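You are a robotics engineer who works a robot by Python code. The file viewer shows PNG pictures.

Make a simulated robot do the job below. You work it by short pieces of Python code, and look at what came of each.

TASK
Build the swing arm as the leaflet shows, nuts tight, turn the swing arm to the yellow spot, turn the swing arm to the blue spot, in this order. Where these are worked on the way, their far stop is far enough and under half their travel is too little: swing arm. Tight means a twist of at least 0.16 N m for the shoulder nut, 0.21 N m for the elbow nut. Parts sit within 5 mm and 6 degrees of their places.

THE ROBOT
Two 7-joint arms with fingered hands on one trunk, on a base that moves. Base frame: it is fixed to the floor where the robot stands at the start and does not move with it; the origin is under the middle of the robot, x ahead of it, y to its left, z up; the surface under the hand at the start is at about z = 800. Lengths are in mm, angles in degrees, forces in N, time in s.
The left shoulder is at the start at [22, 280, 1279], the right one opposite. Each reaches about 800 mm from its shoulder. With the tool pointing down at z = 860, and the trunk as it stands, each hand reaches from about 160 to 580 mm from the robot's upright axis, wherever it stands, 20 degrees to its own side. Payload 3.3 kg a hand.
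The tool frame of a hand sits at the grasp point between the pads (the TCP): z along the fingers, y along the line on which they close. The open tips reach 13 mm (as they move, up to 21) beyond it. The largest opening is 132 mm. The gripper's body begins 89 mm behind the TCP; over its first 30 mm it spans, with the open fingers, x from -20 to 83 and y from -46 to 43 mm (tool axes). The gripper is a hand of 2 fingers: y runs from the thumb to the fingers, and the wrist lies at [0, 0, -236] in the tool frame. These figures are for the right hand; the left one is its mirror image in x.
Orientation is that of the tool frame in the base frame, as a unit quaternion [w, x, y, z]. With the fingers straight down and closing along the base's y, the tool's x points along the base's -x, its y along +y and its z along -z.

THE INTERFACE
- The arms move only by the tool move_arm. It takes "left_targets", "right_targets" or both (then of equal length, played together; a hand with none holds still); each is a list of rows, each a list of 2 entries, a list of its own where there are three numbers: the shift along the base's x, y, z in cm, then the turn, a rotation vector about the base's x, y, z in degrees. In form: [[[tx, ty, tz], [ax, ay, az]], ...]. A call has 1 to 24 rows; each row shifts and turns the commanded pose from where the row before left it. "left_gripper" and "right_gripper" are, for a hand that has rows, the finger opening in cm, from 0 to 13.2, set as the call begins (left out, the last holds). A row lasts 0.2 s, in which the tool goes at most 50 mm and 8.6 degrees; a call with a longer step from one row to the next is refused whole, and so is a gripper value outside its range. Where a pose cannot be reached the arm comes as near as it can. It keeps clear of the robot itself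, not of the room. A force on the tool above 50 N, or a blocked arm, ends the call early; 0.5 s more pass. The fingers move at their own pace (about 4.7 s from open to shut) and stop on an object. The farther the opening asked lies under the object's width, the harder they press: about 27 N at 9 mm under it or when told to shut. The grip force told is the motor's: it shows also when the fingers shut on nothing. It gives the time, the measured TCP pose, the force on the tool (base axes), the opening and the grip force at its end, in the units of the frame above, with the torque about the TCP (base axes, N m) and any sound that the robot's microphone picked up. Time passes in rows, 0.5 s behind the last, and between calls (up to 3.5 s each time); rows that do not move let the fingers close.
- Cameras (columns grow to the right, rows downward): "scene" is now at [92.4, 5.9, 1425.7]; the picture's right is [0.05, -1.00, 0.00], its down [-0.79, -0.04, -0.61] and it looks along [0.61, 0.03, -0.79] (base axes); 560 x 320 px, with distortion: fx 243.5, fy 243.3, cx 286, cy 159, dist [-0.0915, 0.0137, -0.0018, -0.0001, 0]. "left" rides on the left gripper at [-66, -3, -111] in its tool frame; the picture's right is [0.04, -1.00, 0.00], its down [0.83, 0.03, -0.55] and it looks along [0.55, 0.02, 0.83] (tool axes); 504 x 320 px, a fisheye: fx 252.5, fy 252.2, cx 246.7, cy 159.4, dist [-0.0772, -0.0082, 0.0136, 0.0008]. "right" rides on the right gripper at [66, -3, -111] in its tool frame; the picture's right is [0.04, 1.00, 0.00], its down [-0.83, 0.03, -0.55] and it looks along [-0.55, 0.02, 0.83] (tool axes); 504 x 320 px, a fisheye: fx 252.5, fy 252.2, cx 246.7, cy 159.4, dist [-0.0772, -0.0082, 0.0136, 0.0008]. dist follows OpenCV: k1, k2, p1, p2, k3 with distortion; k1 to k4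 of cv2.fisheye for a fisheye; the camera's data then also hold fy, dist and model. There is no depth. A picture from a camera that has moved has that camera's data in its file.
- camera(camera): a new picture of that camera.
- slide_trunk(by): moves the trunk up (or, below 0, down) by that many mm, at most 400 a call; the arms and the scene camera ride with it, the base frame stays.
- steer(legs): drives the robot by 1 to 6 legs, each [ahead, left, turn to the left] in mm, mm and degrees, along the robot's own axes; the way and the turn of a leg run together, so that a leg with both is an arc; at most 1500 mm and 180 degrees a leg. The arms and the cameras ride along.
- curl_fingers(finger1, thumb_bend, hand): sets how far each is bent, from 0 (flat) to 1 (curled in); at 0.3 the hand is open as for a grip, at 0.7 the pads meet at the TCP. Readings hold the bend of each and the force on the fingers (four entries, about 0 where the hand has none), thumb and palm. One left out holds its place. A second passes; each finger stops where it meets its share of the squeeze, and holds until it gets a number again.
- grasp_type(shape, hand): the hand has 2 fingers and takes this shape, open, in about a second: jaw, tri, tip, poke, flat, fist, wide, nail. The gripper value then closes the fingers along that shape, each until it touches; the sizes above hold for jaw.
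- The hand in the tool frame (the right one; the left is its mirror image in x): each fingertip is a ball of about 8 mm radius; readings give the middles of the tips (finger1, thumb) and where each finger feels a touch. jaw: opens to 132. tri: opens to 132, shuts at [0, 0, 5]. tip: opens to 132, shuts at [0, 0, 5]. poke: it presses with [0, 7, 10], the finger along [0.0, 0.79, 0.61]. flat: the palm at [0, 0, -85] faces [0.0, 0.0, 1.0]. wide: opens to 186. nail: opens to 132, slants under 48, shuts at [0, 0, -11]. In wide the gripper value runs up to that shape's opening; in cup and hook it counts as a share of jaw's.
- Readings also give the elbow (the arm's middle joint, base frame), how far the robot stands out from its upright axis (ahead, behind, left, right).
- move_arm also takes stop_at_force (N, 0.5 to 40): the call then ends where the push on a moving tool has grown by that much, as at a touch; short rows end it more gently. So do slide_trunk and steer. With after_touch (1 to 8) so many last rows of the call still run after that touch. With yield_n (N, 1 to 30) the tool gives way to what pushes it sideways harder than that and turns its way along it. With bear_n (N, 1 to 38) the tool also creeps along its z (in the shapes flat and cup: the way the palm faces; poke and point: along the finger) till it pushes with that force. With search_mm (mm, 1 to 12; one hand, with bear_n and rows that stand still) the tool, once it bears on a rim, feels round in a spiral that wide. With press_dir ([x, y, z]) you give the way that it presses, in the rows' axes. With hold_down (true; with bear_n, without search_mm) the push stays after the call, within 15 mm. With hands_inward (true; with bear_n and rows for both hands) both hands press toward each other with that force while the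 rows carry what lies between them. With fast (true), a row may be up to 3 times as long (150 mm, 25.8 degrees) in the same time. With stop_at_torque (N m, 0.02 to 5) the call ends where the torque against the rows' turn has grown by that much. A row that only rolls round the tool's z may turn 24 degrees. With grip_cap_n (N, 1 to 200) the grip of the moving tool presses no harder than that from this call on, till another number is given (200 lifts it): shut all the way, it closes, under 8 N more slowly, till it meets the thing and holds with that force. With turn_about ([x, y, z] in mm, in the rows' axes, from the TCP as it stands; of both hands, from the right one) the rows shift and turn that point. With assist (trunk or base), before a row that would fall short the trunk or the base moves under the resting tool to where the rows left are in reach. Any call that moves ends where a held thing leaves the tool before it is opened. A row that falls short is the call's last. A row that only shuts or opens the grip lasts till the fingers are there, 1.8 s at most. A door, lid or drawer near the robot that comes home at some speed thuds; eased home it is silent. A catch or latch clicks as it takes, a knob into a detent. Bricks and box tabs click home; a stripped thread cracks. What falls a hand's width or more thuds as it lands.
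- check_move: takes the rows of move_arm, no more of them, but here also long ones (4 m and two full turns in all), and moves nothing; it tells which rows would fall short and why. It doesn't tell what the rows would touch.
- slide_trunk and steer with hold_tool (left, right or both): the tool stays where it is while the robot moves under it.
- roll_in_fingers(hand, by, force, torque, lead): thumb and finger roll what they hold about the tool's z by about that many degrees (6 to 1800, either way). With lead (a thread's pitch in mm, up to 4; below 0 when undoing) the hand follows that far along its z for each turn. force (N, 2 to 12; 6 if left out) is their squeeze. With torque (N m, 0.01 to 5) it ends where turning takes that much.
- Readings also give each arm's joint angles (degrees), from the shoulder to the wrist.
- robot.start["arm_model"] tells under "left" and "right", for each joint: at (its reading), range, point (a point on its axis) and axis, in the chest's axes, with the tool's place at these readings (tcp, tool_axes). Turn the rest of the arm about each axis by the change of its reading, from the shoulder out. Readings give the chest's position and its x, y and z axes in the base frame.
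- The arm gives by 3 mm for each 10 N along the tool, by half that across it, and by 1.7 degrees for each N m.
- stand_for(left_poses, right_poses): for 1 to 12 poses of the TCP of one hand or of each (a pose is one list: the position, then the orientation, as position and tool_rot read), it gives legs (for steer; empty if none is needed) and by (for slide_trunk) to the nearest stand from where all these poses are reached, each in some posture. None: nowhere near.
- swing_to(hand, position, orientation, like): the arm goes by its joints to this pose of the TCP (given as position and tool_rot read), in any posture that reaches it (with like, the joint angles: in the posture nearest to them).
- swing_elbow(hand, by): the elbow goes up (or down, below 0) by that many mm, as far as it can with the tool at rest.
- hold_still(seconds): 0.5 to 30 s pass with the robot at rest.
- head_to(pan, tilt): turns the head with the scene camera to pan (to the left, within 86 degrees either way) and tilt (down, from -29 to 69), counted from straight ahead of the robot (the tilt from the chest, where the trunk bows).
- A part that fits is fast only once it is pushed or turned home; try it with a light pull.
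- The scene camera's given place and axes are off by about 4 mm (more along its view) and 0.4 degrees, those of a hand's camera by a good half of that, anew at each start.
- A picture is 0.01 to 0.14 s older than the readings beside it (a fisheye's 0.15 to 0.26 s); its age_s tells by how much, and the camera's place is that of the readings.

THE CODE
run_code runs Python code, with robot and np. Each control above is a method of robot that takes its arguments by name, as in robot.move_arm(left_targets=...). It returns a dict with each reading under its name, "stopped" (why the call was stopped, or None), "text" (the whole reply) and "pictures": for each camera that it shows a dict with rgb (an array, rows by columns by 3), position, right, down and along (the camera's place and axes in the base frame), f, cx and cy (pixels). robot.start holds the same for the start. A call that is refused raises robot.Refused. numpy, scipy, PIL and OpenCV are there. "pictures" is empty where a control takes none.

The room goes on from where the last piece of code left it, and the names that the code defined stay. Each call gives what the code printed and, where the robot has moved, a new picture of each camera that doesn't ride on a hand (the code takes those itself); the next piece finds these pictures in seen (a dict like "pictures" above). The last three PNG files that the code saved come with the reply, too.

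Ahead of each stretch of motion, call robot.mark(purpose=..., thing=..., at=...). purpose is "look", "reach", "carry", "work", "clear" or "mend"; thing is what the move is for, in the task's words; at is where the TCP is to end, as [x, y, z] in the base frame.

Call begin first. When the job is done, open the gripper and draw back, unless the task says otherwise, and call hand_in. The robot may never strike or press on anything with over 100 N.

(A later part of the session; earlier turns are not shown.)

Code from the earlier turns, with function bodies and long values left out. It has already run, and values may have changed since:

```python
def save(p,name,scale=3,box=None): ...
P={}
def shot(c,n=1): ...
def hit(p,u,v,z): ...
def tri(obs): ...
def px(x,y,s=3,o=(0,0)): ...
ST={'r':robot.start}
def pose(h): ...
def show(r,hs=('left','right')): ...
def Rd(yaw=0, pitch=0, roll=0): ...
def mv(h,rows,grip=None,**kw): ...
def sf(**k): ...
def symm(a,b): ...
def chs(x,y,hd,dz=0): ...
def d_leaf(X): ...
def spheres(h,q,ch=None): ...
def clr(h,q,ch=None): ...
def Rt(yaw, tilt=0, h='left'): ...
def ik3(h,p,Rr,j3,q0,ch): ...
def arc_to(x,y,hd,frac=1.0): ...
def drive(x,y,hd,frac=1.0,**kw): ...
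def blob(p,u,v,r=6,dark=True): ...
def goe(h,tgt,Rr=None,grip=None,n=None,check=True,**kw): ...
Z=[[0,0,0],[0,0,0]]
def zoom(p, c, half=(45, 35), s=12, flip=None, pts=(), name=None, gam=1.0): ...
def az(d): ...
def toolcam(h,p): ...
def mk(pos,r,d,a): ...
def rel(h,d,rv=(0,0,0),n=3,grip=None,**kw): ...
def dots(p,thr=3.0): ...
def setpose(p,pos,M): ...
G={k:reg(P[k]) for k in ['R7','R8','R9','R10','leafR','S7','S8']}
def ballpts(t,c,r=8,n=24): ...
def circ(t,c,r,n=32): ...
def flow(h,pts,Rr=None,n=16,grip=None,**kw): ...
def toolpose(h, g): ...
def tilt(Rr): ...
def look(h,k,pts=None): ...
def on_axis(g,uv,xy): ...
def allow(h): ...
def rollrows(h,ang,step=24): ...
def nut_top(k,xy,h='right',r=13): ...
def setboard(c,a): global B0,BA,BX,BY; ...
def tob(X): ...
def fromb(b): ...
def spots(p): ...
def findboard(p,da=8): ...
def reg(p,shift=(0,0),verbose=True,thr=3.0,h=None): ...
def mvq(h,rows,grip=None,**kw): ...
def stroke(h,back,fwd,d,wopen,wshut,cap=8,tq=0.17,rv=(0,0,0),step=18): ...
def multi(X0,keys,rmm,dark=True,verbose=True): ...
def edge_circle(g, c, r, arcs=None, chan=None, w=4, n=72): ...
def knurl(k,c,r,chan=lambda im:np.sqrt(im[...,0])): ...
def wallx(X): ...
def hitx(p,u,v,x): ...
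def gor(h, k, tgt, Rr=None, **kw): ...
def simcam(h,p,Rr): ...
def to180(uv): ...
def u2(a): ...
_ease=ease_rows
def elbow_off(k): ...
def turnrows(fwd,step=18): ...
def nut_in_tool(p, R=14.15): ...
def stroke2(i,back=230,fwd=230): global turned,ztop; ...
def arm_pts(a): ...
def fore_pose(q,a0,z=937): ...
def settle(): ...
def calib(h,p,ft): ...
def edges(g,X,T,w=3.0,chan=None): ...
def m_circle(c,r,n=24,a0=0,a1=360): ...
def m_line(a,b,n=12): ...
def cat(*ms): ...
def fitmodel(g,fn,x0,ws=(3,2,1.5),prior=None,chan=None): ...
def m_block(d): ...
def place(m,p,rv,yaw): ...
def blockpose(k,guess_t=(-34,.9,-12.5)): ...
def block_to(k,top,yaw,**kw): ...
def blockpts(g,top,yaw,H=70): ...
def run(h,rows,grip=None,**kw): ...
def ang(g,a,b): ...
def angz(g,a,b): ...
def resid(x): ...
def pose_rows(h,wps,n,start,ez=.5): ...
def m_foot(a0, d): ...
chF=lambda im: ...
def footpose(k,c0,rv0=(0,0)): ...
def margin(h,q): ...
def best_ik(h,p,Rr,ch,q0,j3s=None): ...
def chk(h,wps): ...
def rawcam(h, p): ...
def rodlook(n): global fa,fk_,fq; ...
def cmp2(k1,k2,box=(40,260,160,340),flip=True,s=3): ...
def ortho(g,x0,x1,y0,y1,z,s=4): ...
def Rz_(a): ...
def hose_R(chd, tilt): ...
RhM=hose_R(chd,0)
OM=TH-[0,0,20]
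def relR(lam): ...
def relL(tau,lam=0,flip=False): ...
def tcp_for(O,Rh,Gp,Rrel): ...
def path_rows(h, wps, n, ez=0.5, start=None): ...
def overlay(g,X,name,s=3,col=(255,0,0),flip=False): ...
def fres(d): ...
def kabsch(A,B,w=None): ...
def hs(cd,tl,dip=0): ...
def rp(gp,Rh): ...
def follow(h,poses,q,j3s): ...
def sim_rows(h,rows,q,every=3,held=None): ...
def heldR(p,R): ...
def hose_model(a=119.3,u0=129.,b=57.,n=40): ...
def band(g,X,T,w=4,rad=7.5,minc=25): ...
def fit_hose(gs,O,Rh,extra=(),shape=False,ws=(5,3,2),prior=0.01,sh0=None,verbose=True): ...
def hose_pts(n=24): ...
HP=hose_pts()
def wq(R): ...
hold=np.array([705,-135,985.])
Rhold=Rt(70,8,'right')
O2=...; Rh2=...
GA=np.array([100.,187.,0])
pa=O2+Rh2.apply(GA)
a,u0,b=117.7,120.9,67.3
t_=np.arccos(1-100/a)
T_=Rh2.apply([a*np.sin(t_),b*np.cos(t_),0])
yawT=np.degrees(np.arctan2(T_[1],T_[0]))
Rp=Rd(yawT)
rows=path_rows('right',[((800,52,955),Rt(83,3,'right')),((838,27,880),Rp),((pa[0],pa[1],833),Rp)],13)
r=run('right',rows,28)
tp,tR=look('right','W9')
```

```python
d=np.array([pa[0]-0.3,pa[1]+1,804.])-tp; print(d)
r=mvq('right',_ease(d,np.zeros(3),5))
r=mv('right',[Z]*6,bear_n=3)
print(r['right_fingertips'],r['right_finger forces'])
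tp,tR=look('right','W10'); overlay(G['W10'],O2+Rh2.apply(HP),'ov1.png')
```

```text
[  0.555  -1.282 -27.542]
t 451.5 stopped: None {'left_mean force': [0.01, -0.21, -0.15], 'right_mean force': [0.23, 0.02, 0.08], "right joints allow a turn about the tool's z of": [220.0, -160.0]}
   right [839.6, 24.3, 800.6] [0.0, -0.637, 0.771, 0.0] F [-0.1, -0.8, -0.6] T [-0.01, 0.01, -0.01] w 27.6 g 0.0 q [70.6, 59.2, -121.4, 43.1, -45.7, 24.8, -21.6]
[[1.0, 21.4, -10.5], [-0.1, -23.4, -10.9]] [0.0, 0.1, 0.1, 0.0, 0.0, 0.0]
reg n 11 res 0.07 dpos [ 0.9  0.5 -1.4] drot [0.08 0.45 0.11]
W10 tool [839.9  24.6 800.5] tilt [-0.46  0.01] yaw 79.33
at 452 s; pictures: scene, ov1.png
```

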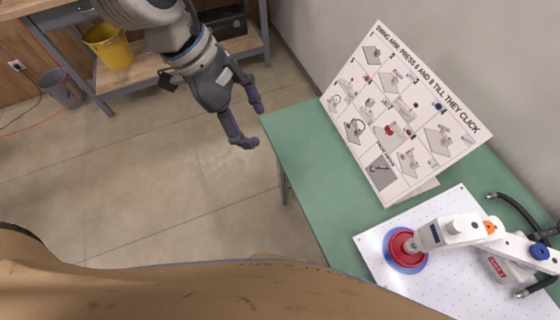

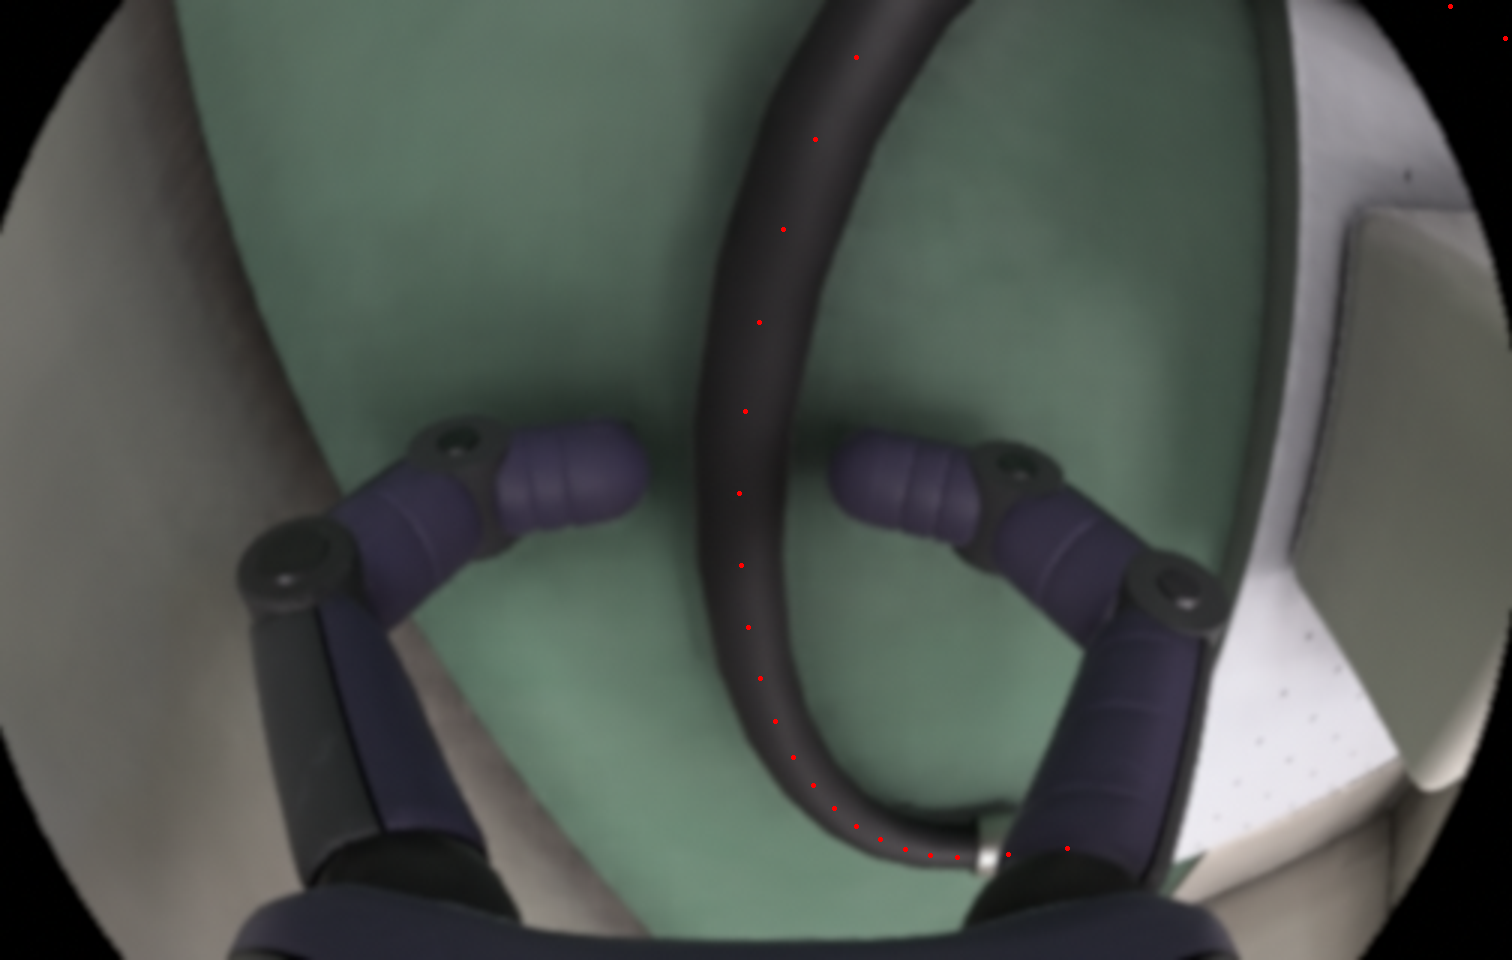

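```python
r=mv('right',[Z]*7,bear_n=3)
print(r['right_fingertips'],r['right_finger forces'])
tp,tR=look('right','W11')
```

```text
t 453.1 stopped: None {'left_mean force': [-0.03, 0.08, 0.13], 'right_mean force': [0.13, -0.05, 1.04], 'right_touch': [[0.1, 17.4, -3.0], [-0.3, -23.8, -2.9]], "right joints allow a turn about the tool's z of": [220.0, -160.0]}
   right [839.2, 25.7, 796.1] [-0.001, -0.637, 0.771, -0.001] F [-1.3, 0.2, 3.0] T [0.02, 0.0, 0.01] w 27.8 g 0.0 q [69.4, 58.1, -121.6, 41.2, -44.9, 26.0, -21.4]
[[0.4, 22.0, -10.8], [0.8, -23.1, -12.2]] [2.2, 0.1, 0.0, 0.0, 0.6, 0.0]
reg n 10 res 0.03 dpos [-0.5  1.  -2. ] drot [0.19 0.3  0.14]
W11 tool [839.7  25.3 795.7] tilt [-0.38  0.18] yaw 79.31
at 453 s; pictures: scene
```

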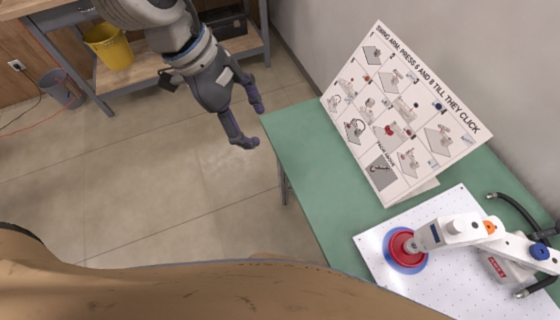

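```python
r=mv('right',[Z]*3,0,bear_n=3,grip_cap_n=10)
print(r['right_fingertips'],r['right_finger forces'])
P['W12']=shot('right',3)
r=mv('right',[Z]*4,0,grip_cap_n=22)
print(r['right_fingertips'],r['right_finger forces'])
P['W13']=shot('right',3); cmp2('W12','W13',box=(100,310,150,370),flip=False,s=3)
def touchstat(h='right',n=25):
    T=[];F=[]
    for i in range(n):
        r=robot.camera(camera=h)
        if h+'_touch' not in r: return None
        if len(r[h+'_touch'])==2: T.append(r[h+'_touch'])
        F.append(r[h+'_fingertips'])
    return np.mean(T,0).round(2),np.mean(F,0).round(2),np.std(T,0).round(2)
print(touchstat())
```

```text
t 454.9 stopped: None {'left_mean force': [0.03, -0.08, 0.09], 'right_mean force': [0.55, 0.04, 1.31], 'right_touch': [[-0.2, 8.2, -11.7], [-0.4, -11.2, -11.1]], "right joints allow a turn about the tool's z of": [220.0, -160.0]}
   right [839.9, 24.5, 796.6] [0.0, -0.636, 0.772, -0.001] F [0.7, -0.2, 4.8] T [0.01, -0.01, 0.02] w 12.1 g 10.2 q [69.3, 58.3, -121.4, 41.6, -44.8, 25.6, -21.3]
[[-0.2, 11.2, -12.2], [-0.3, -15.2, -12.0]] [9.8, 0.0, 0.0, 0.1, 10.6, 0.0]
t 455.8 stopped: None {'left_mean force': [-0.33, 0.06, -0.08], 'right_mean force': [0.39, -0.13, 2.46], 'right_touch': [[0.1, 7.5, -13.5], [-0.3, -9.4, -13.7]], "right joints allow a turn about the tool's z of": [220.0, -160.0]}
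   right [839.6, 24.7, 796.2] [0.0, -0.638, 0.77, -0.001] F [0.1, 0.1, 2.6] T [-0.01, 0.01, -0.01] w 11.1 g 21.9 q [69.2, 58.2, -121.4, 41.5, -44.7, 25.7, -21.3]
[[0.2, 11.4, -11.6], [0.0, -15.0, -13.6]] [20.4, 0.1, 0.0, 0.0, 20.1, 0.0]
None
at 456 s; pictures: scene, cmp.png
```

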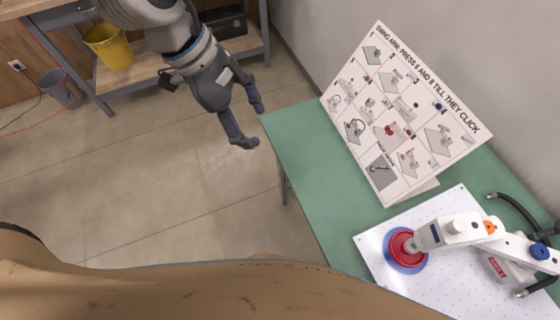

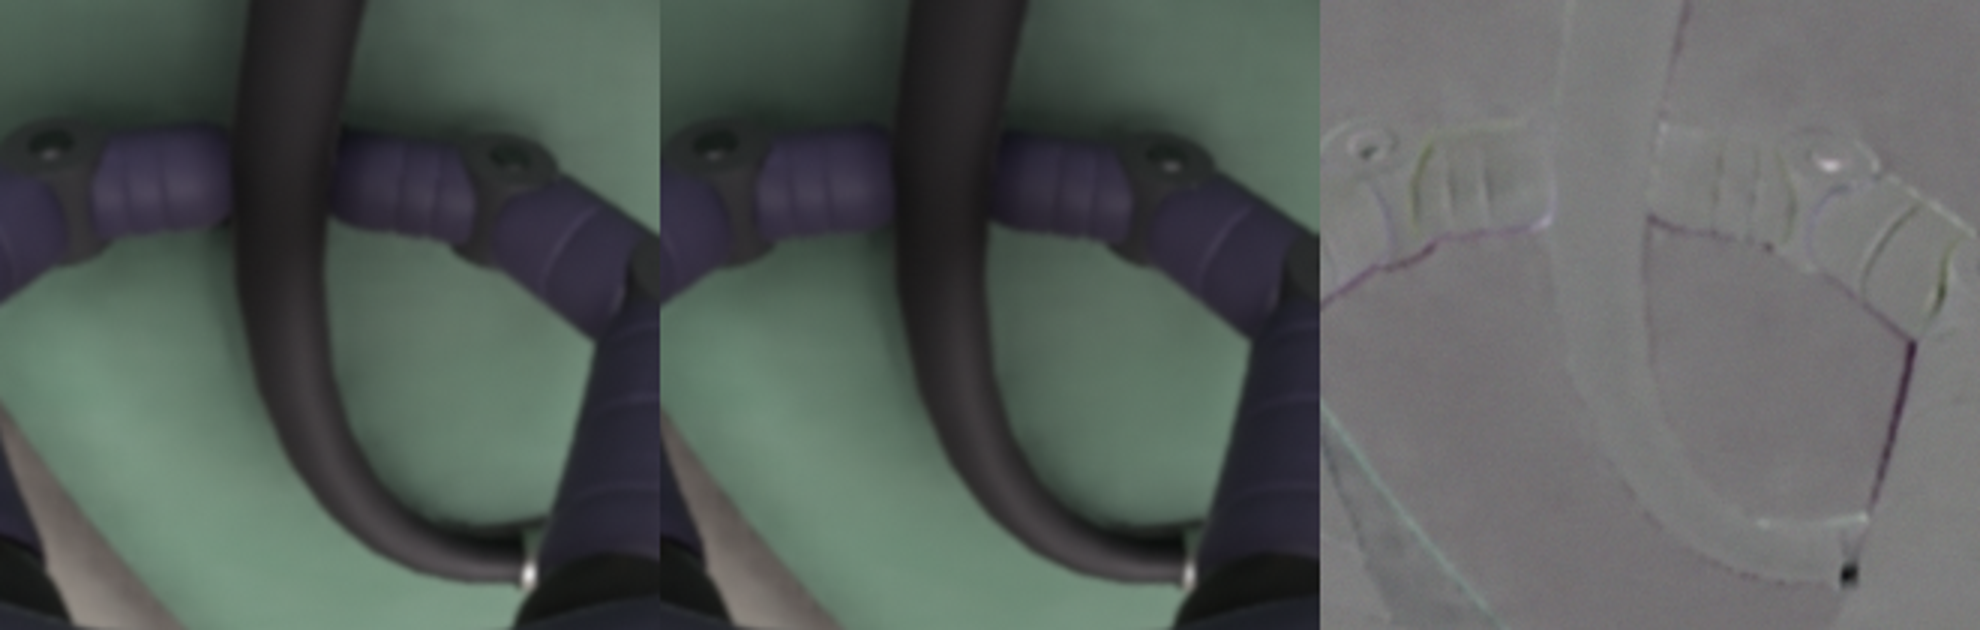

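```python
pp,R2=pose('right')
GT=np.array([0.,-1.8,-13.])           # hose centre in the tool frame
RR_rel=Rh2.inv()*R2; GA=Rh2.inv().apply(pp+R2.apply(GT)-O2); print(GA); GA[2]=0
def rp(gp,Rh):
    R=Rh*RR_rel; return np.array(gp,float)-R.apply(GT),R
def heldR(p,R):
    Rh=R*RR_rel.inv(); return p+R.apply(GT)+Rh.apply(HP-GA)
pM,RM=rp(OM+[0,0,35]+RhM.apply(GA),RhM); print(pM,RM.as_matrix())
for base in [(125,70,35,12),(125,70,25,12),(120,40,20,12),(120,40,10,12),(100,60,25,12),(125,0,15,12),(90,70,30,12)]:
    s=''
    for j3 in (-120,-95,-70):
        q,e=ik3('right',pM,RM,j3,np.array([45,60,-100,110,40,0,-20.]),chs(*base)); s+=f' | {q.astype(int)} e{e:.0f}'
    print(base,s)
way=[((838,8,850),hs(84,-88)),((835,0,930),hs(86,-78)),((828,-10,1020),hs(100,-45)),((805,-15,1075),hs(122,-15)),((775,-10,1100),hs(138,0))]
rows=path_rows('right',[rp(*w) for w in way],24,ez=0.3)
sim_rows('right',rows,np.array(ST['r']['right_joint angles']),2,heldR)
print(robot.check_move(right_targets=rows)['text'])
print(hs(84,-96).as_matrix(),Rh2.as_matrix())
```

```text
[ 99.594 188.253  -0.284]
[ 631.848   60.217 1121.832] [[ 0.829 -0.011  0.558]
 [-0.552  0.134  0.823]
 [-0.084 -0.991  0.105]]
(125, 70, 35, 12)  | [  53   75 -120  132   70   -4 -133] e0 | [  32   77  -95  132   63   -4 -133] e0 | [  11   76  -70  132   56   -4 -133] e0
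(125, 70, 25, 12)  | [  64   64 -120  123   59   -9 -124] e0 | [  45   67  -95  124   48   -7 -126] e0 | [  26   66  -70  124   38   -6 -128] e0
(120, 40, 20, 12)  | [  69   52 -120  116   56  -14 -119] e0 | [  51   55  -95  117   42  -11 -123] e0 | [  34   54  -70  117   29   -9 -127] e0
(120, 40, 10, 12)  | [  73   39 -120  104   49  -12 -110] e0 | [  57   43  -95  106   33   -8 -117] e0 | [  41   41  -70  107   17   -5 -124] e0
(100, 60, 25, 12)  | [  67   62 -120  118   57  -10 -118] e0 | [  49   65  -95  119   46   -7 -121] e0 | [  30   64  -70  119   35   -6 -124] e0
(125, 0, 15, 12)  | [  72   38 -120  108   54  -19 -115] e0 | [  55   42  -95  109   38  -14 -122] e0 | [  38   40  -70  110   22  -11 -129] e0
(90, 70, 30, 12)  | [  64   70 -120  121   60   -7 -120] e0 | [  44   72  -95  121   51   -5 -121] e0 | [  25   72  -70  122   42   -4 -123] e0
right max step mm/deg 27.3 6.0
   1 [838.   9. 835.] [  79   73 -118   68  -48    3  -18] 0 elb [ 672.  -98. 1253.] wr [ 806.   10. 1069.] hose minz 842 maxx 840 tips [641. -71. 842.] [756. 157. 845.]
   3 [838.   3. 886.] [  88   82 -114   83  -57  -10  -18] 0 elb [ 664. -141. 1273.] wr [ 781.    6. 1115.] hose minz 873 maxx 838 tips [641. -80. 873.] [753. 149. 886.]
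   5 [837.  -1. 929.] [  93   89 -110   96  -65  -21  -16] 0 elb [ 652. -172. 1279.] wr [ 753.    1. 1150.] hose minz 894 maxx 835 tips [647. -90. 894.] [748. 143. 917.]
   7 [837.  -4. 961.] [  95   95 -108  108  -67  -33  -15] 0 elb [ 639. -199. 1278.] wr [ 717.   -7. 1165.] hose minz 895 maxx 831 tips [ 661. -105.  895.] [743. 134. 932.]
   9 [837.  -7. 988.] [  95  102 -108  119  -61  -46  -21] 0 elb [ 620. -227. 1275.] wr [ 681.  -21. 1165.] hose minz 890 maxx 828 tips [ 685. -121.  890.] [739. 123. 941.]
   11 [ 837.   -8. 1011.] [  94  112 -113  126  -36  -54  -45] 0 elb [ 585. -267. 1270.] wr [ 656.  -43. 1159.] hose minz 887 maxx 828 tips [ 715. -131.  887.] [736. 115. 952.]
   13 [ 834.   -8. 1032.] [  98  123 -127  129    2  -50  -84] 0 elb [ 539. -300. 1250.] wr [ 638.  -70. 1149.] hose minz 885 maxx 831 tips [ 745. -135.  885.] [730. 107. 963.]
   15 [ 827.   -8. 1050.] [ 105  132 -138  129   20  -36 -107] 0 elb [ 498. -316. 1220.] wr [ 625.  -98. 1133.] hose minz 886 maxx 835 tips [ 777. -135.  886.] [722.  99. 972.]
   17 [ 819.   -8. 1065.] [ 106  138 -142  127   26  -20 -116] 0 elb [ 471. -322. 1208.] wr [ 619. -124. 1115.] hose minz 890 maxx 842 tips [ 806. -129.  890.] [713.  92. 978.]
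   19 [ 810.   -7. 1079.] [ 106  140 -143  123   29   -5 -118] 0 elb [ 457. -325. 1204.] wr [ 619. -146. 1100.] hose minz 898 maxx 848 tips [ 829. -118.  898.] [704.  87. 986.]
   21 [ 797.   -4. 1090.] [ 107  142 -144  119   30    7 -117] 0 elb [ 450. -326. 1201.] wr [ 623. -163. 1086.] hose minz 905 maxx 850 tips [842. -98. 905.] [688.  84. 995.]
   23 [ 784.   -0. 1100.] [ 108  142 -145  115   32   19 -116] 0 elb [ 448. -324. 1195.] wr [ 628. -176. 1075.] hose minz 912 maxx 849 tips [849. -77. 912.] [ 672.   83. 1003.]
every row is in reach
right fingertips at the last pose, as now bent (base frame): [[775.0, -8.0, 1086.0], [775.0, -12.0, 1110.0]]
[[ 0.105  0.989 -0.104]
 [ 0.995 -0.104  0.011]
 [-0.    -0.105 -0.995]] [[ 0.102  0.989 -0.104]
 [ 0.995 -0.102  0.   ]
 [-0.01  -0.103 -0.995]]
at 456 s; pictures: scene
```

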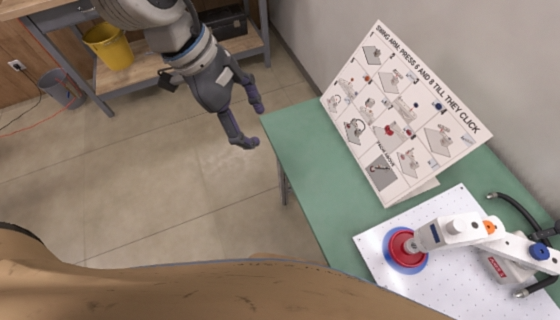

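```python
robot.mark(purpose='carry',thing='hose',at=[632.,60.,1087.])
rows=path_rows('right',[rp((839,19,828),hs(84,-94)),rp((838,8,862),hs(84,-87))],7,ez=0.6)
r=run('right',rows); print(r['right_fingertips'],r['right_finger forces'])
P['W14']=shot('right',3); cmp2('W13','W14',box=(0,310,150,370),flip=False,s=3)
```

```text
right max step mm/deg 10.2 1.9
t 458.4 stopped: None {'right_touch': [[-0.4, 6.9, -13.0], [0.1, -8.6, -13.2]], "right joints allow a turn about the tool's z of": [200.0, -160.0]}
   right [837.2, 7.6, 846.0] [0.057, -0.635, 0.769, -0.053] F [0.0, 0.9, -0.4] T [0.02, -0.05, -0.02] w 10.2 g 21.8 q [81.3, 76.0, -116.7, 72.4, -51.0, -0.1, -19.0]
   leaflet clearance 257 elbow [665.4, -109.1, 1262.3]
[[-0.4, 12.0, -11.3], [0.0, -15.0, -13.6]] [19.1, 0.0, 0.1, 0.0, 18.6, 0.0]
at 458 s; pictures: scene, cmp.png
```

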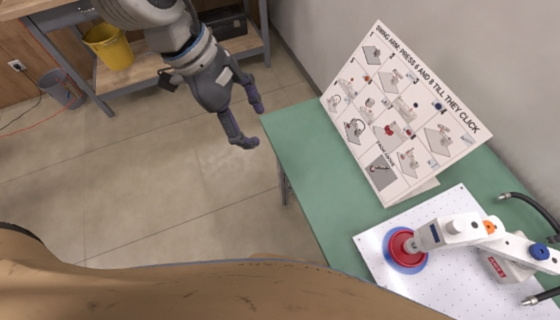

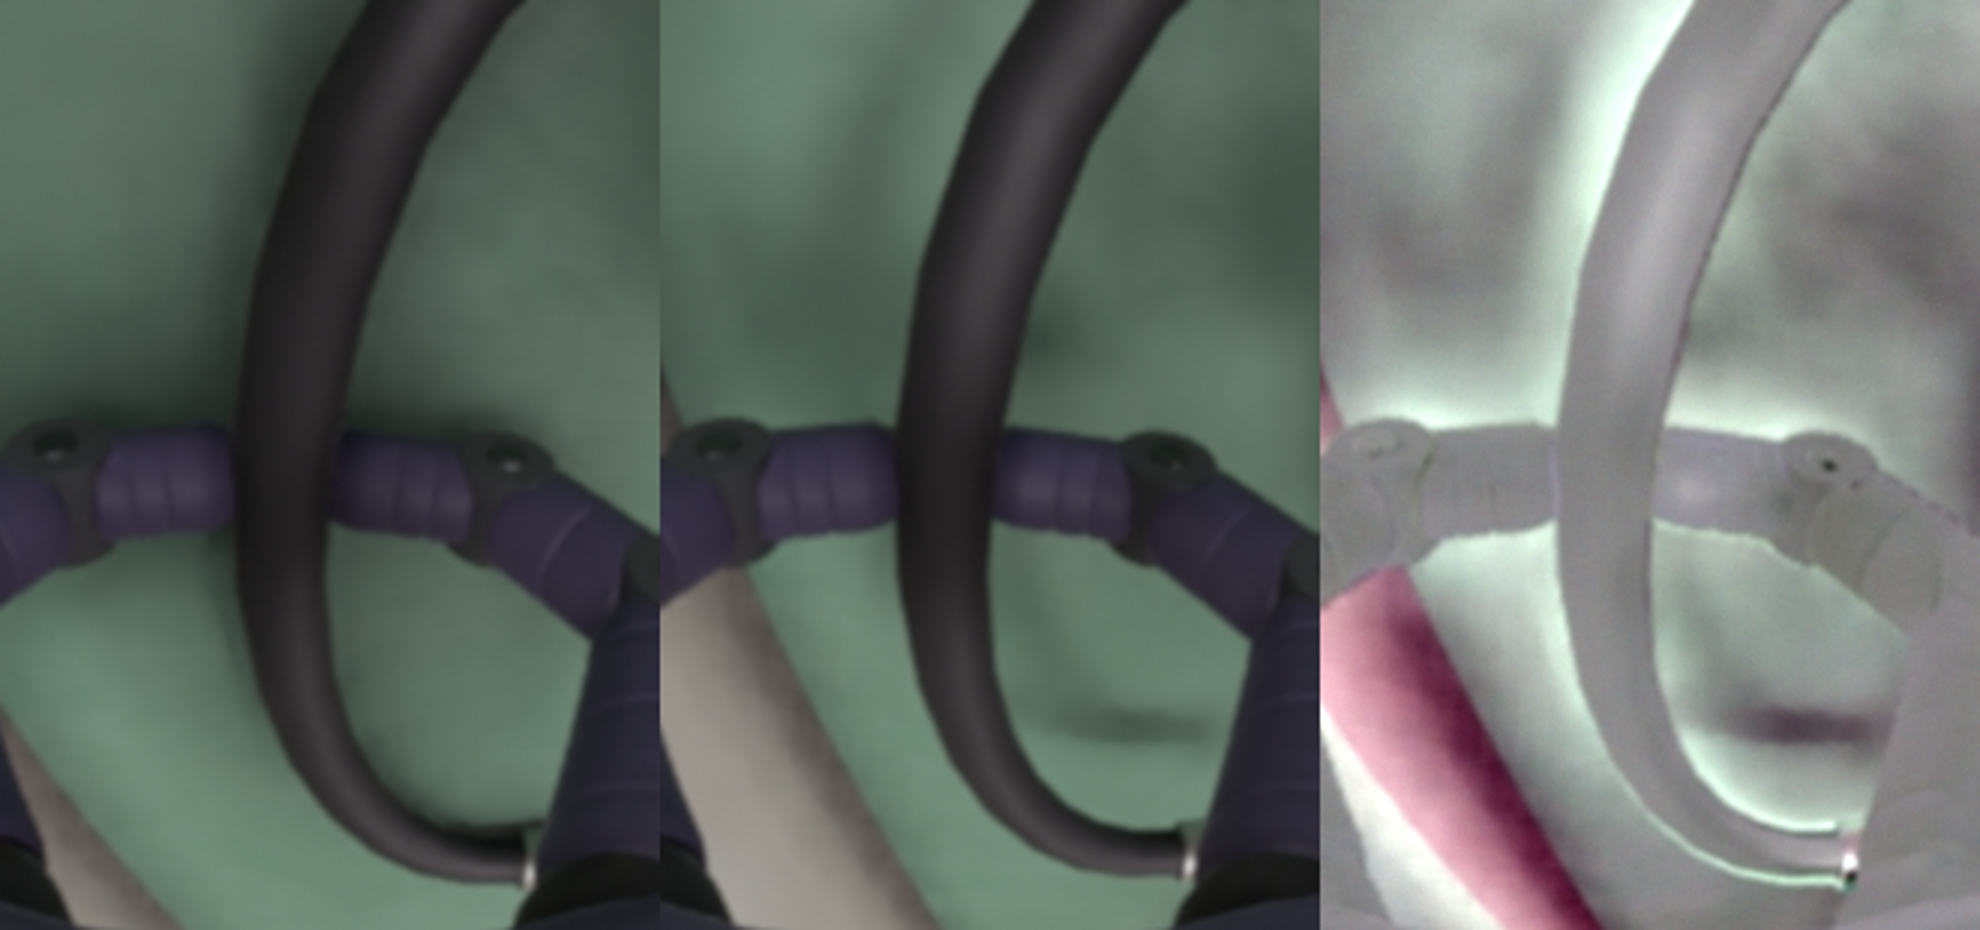

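```python
way=[((836,0,930),hs(86,-77)),((833,-10,1015),hs(98,-45)),((820,-15,1070),hs(116,-15)),((802,-15,1095),hs(129,0))]
rows=path_rows('right',[rp(*w) for w in way],24,ez=0.6)
sim_rows('right',rows,np.array(ST['r']['right_joint angles']),4,heldR)
r=run('right',rows); print(r['right_fingertips'],r['right_finger forces'])
P['W15']=shot('right',3); cmp2('W14','W15',box=(0,310,150,370),flip=False,s=3)
```

```text
right max step mm/deg 18.1 5.6
   3 [838.   1. 910.] [  90   86 -111   90  -61  -16  -17] 0 elb [ 659. -159. 1278.] wr [ 767.    4. 1136.] hose minz 885 maxx 837 tips [645. -85. 885.] [752. 146. 903.]
   7 [841.  -5. 967.] [  93   96 -107  111  -64  -38  -16] 0 elb [ 637. -205. 1279.] wr [ 707.   -9. 1161.] hose minz 889 maxx 833 tips [ 670. -108.  889.] [747. 132. 932.]
   11 [ 842.   -9. 1013.] [  90  112 -115  127  -22  -57  -53] 0 elb [ 585. -269. 1276.] wr [ 653.  -44. 1151.] hose minz 881 maxx 833 tips [ 725. -129.  881.] [745. 116. 950.]
   15 [ 836.   -9. 1051.] [ 110  131 -147  128   32  -37 -116] 0 elb [ 506. -308. 1205.] wr [ 625.  -91. 1120.] hose minz 883 maxx 841 tips [ 791. -132.  883.] [740. 103. 968.]
   19 [ 825.   -9. 1079.] [ 115  142 -147  121   30   -8 -123] 0 elb [ 454. -315. 1174.] wr [ 624. -132. 1089.] hose minz 895 maxx 858 tips [ 842. -115.  895.] [730.  96. 985.]
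   23 [ 812.   -7. 1095.] [ 116  145 -147  115   30    9 -121] 0 elb [ 443. -314. 1166.] wr [ 631. -156. 1070.] hose minz 907 maxx 865 tips [865. -92. 907.] [715.  93. 998.]
t 465.6 stopped: None {'right_touch': [[0.7, 6.2, -12.7], [-0.4, -8.9, -12.9]], "right joints allow a turn about the tool's z of": [320.0, -50.0]}
   right [811.3, -6.7, 1094.1] [0.686, -0.594, 0.307, -0.286] F [0.1, 0.2, -1.5] T [0.0, -0.03, -0.03] w 10.0 g 22.0 q [-49.6, 20.3, 48.3, 115.4, 0.7, 12.6, -128.8]
   leaflet clearance 301 elbow [390.6, -278.3, 1103.3]
[[-0.4, 12.0, -11.3], [-0.1, -13.7, -12.2]] [19.3, 0.0, 0.0, 0.0, 18.5, 0.0]
at 466 s; pictures: scene, cmp.png
```

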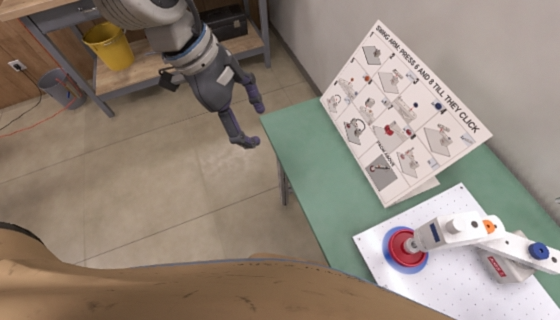

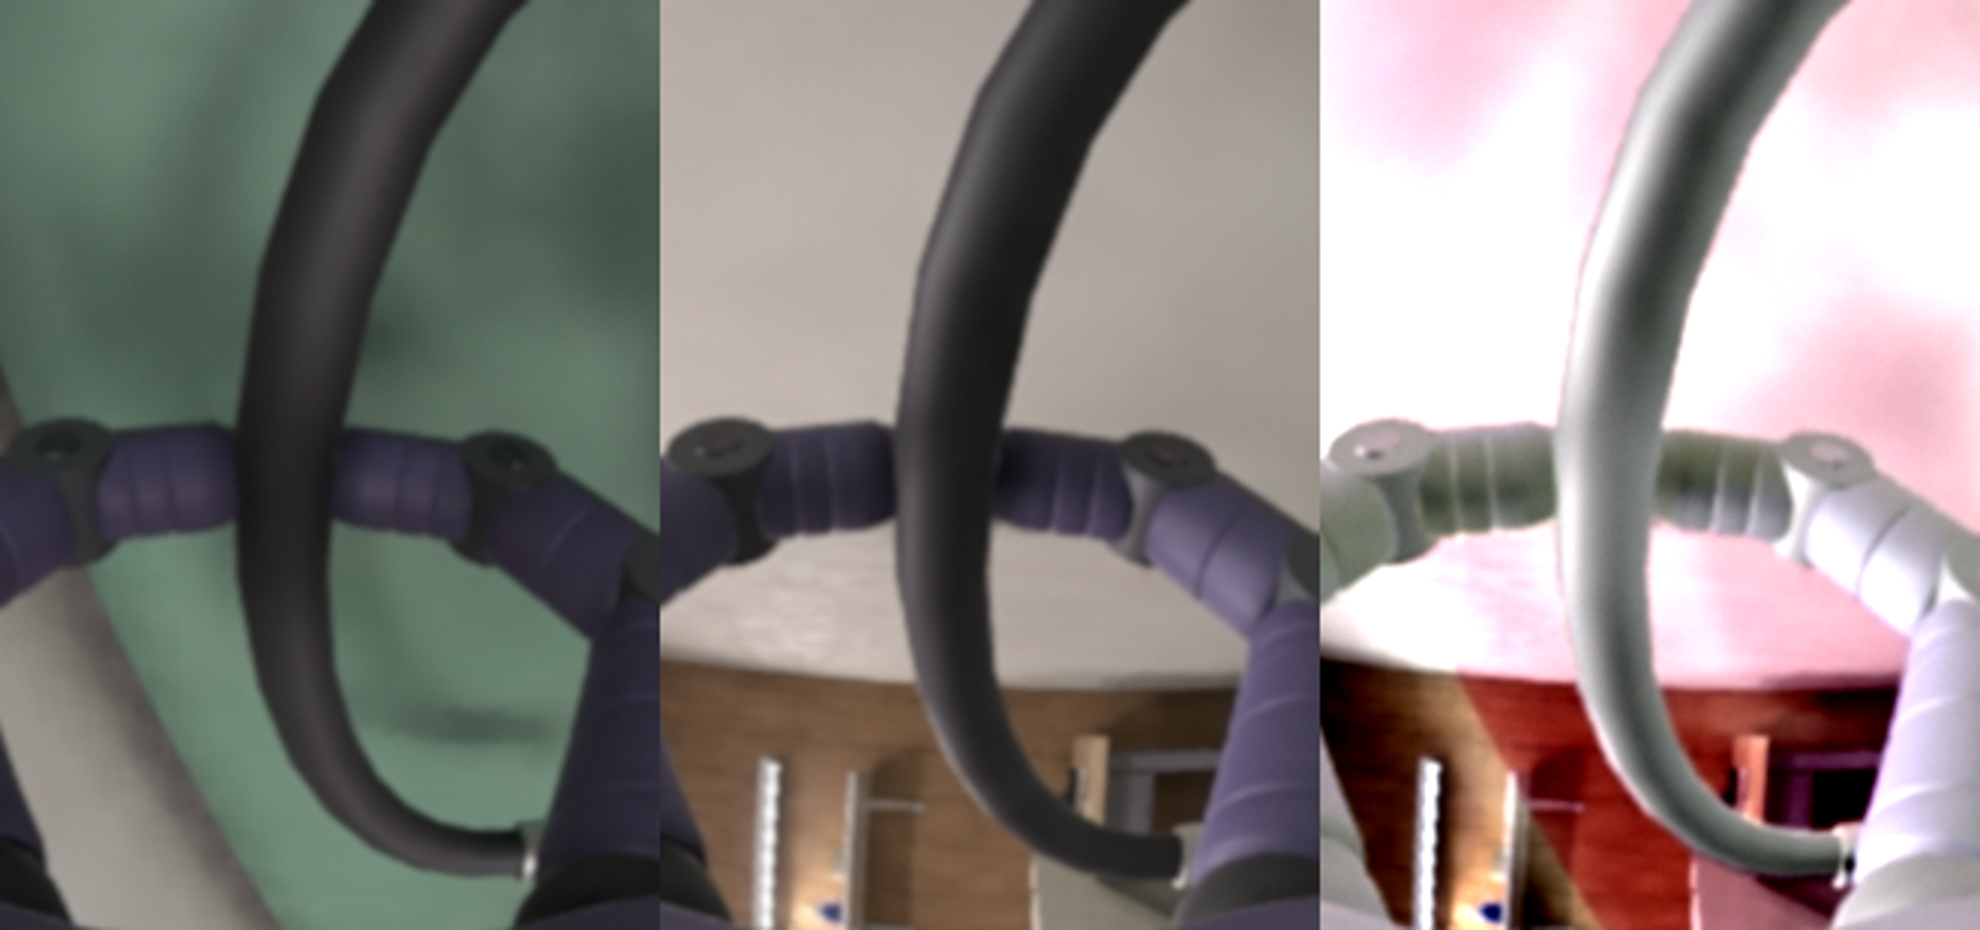

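```python
r=drive(122,55,24,hold_tool='right')
P['W16']=shot('right',3); cmp2('W15','W16',box=(0,310,150,370),flip=False,s=2)
P['s11']=shot('scene',5); save(P['s11'],'s11.png',3)
P['X2']=shot('left',5); save(P['X2'],'X2.png',3)
```

```text
t 471.3 stopped: None {'right_touch': [[-0.7, 7.1, -12.8], [0.0, -9.2, -13.2]]}
   left [375.4, 285.3, 1108.7] [0.044, 0.843, -0.507, 0.177] F [0.5, -0.2, 1.5] T [-0.03, 0.04, 0.0] w 45.5 g 0.0 q [124.2, 31.8, -104.5, 129.4, -55.8, 13.1, 17.4]
   right [813.7, -7.2, 1094.8] [0.684, -0.594, 0.311, -0.287] F [-0.8, -0.6, -1.1] T [-0.01, -0.05, 0.0] w 10.0 g 22.0 q [14.4, 29.1, -4.9, 91.0, -12.4, 0.1, -143.3]
   leg [-14.  -8. -36.] base [123.7, 50.9, 24.1] chest [126.7, 54.0, 1288.2]
at 471 s; pictures: scene, cmp.png, s11.png, X2.png
```

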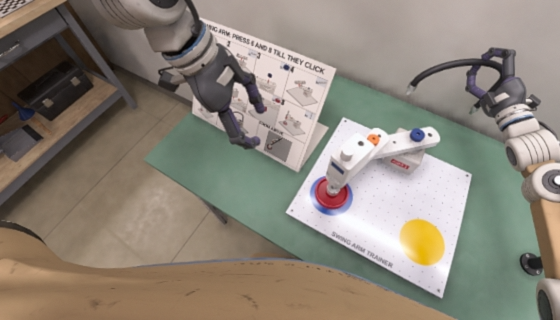

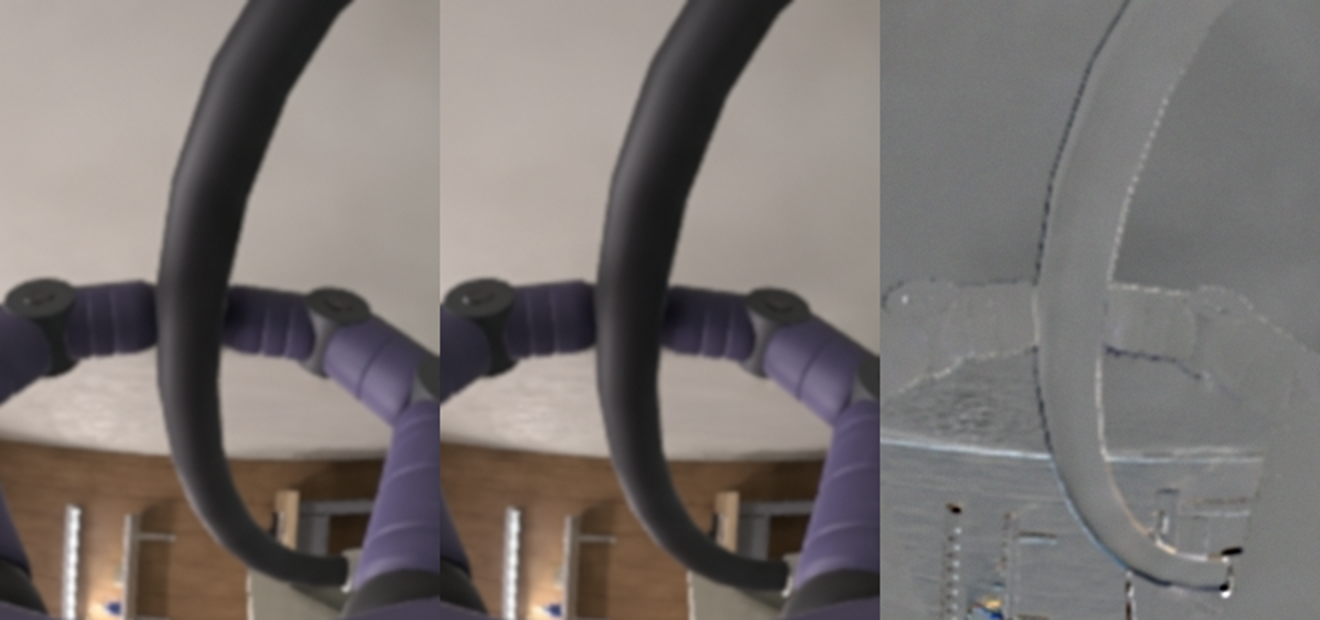

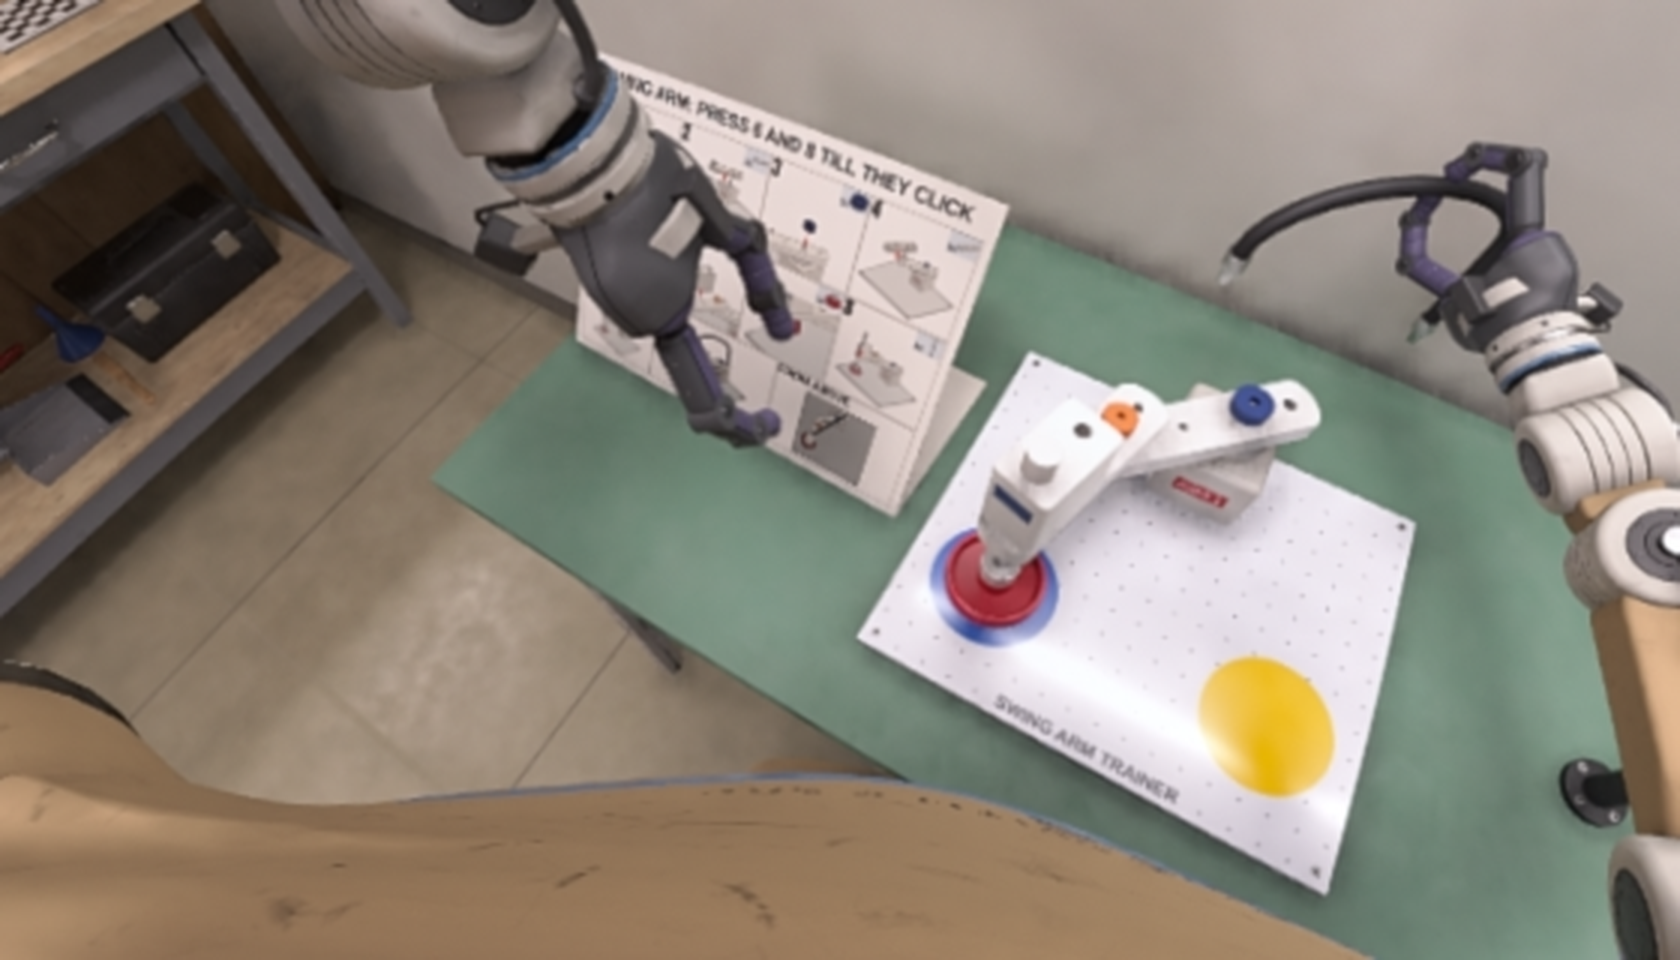

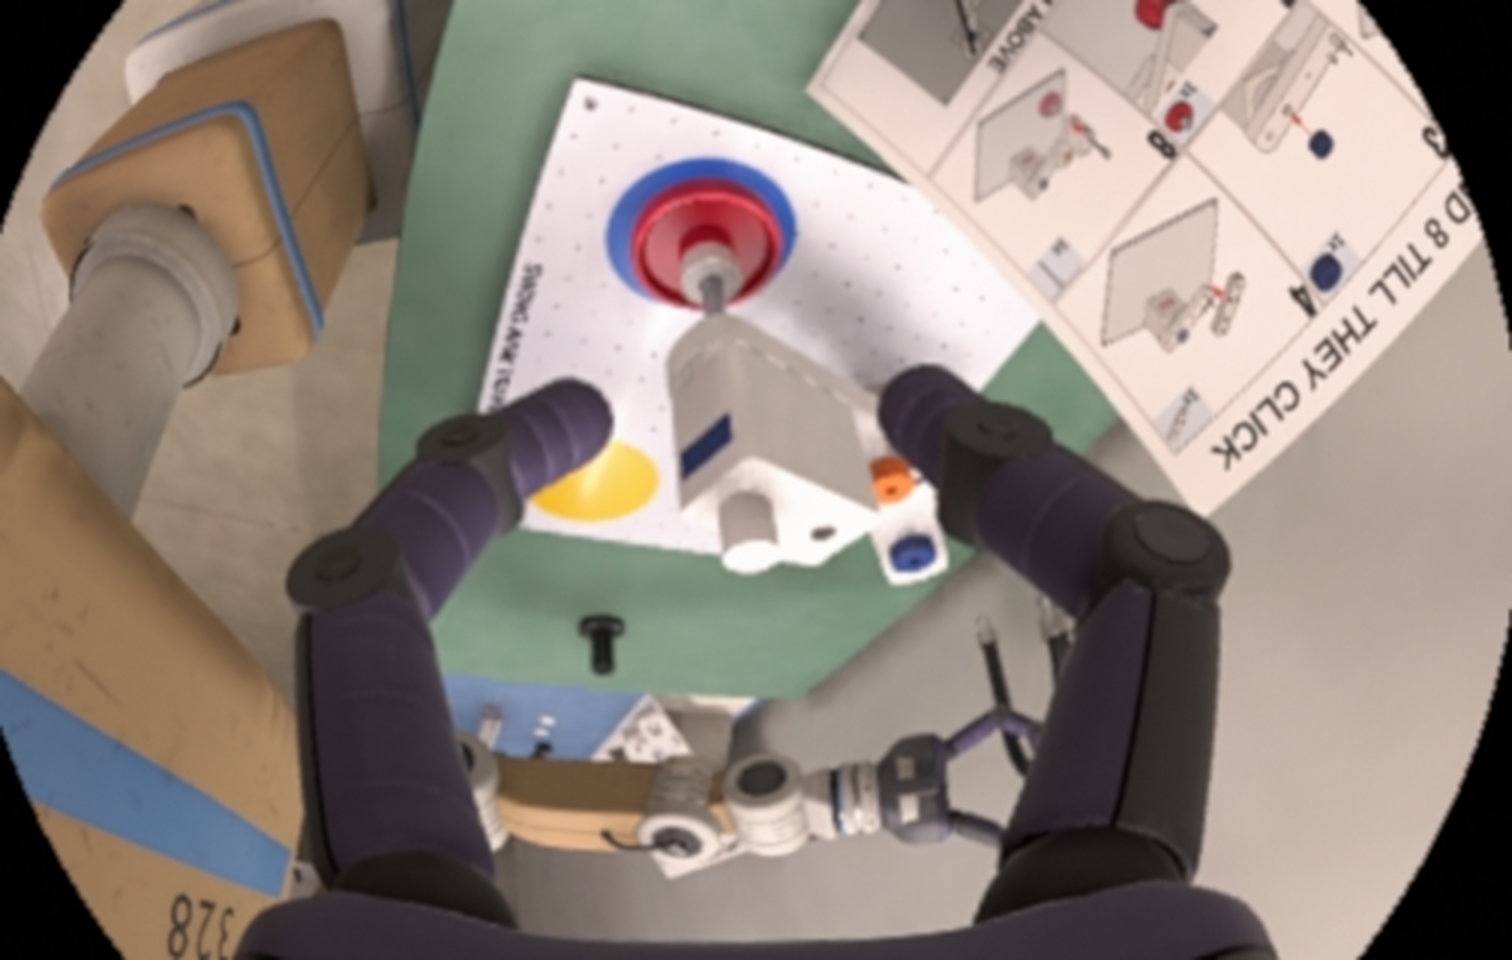

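```python
G['s11']=reg(P['s11']); G['X2']=reg(P['X2'],h='left')
pp,R2=pose('right'); c=dict(simcam('right',pp,R2)); c['rgb']=P['W16']['rgb']
Rh=R2*RR_rel.inv(); O=pp+R2.apply(GT)-Rh.apply(GA); print(O,Rh.as_matrix())
O3,Rh3,_=fit_hose([G['s11'],G['X2']],O,Rh,prior=0.05)
o_,r_,_=fit_hose([c],O,Rh,prior=0.05)
overlay(G['s11'],O3+Rh3.apply(HP),'ov1.png'); overlay(G['X2'],O3+Rh3.apply(HP),'ov2.png')
gs=G['s11']; print('rear hole',hit(gs,*blob(gs,*px(1082,430),4)[:2],1010),'tail',hit(gs,*blob(gs,*px(1289,405),3)[:2],919))
print(tri([(G['s11'],*blob(gs,*px(1289,405),3)[:2]),(G['W8'],*blob(G['W8'],*px(841,580),7)[:2]),(G['s10'],*blob(G['s10'],*px(1122,337),3)[:2])]))
print(tri([(G['s11'],*blob(gs,*px(1082,430),4)[:2]),(G['X2'],*blob(G['X2'],*px(823,533),5)[:2]),(G['X1'],*blob(G['X1'],*px(944,321),7)[:2])]))
```

```text
reg n 85 res 0.1 dpos [-0.1 -0.   2.3] drot [0.62 0.13 0.02]
reg n 43 res 0.15 dpos [-0.3 -3.5  1.3] drot [-0.24  0.03  0.14]
[865.774 -93.378 906.95 ] [[-0.63   0.004  0.776]
 [ 0.776  0.002  0.63 ]
 [ 0.001  1.    -0.004]]
n [37, 18] res 0.05 rad [np.float64(7.45), np.float64(6.6)] shape [119.2 121.   66. ] 
  long tip [864.4 -89.9 909. ] short tip [ 714.8   94.2 1003. ] apex [ 787.6   -1.7 1097.4] c [-0.622  0.783  0.013] u [-0.014 -0.027  1.   ]
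n [25] res 0.17 rad [np.float64(7.74)] shape [119.2 121.   66. ] 
  long tip [865.9 -88.8 908. ] short tip [ 717.    96.8 1000.1] apex [ 791.     2.8 1095.5] c [-0.623  0.782  0.005] u [-0.003 -0.009  1.   ]
rear hole [ 509.146  128.538 1010.   ] tail [706.188  -7.415 919.   ]
(array([705.9,  -7.3, 919.2]), [array([-0.,  0.]), array([ 0., -0.]), array([ 0., -0.])])
(array([ 510.9,  128.8, 1007.8]), [array([-0., -0.]), array([-0.1, -0.1]), array([0. , 0.1])])
at 471 s; pictures: ov1.png, ov2.png
```

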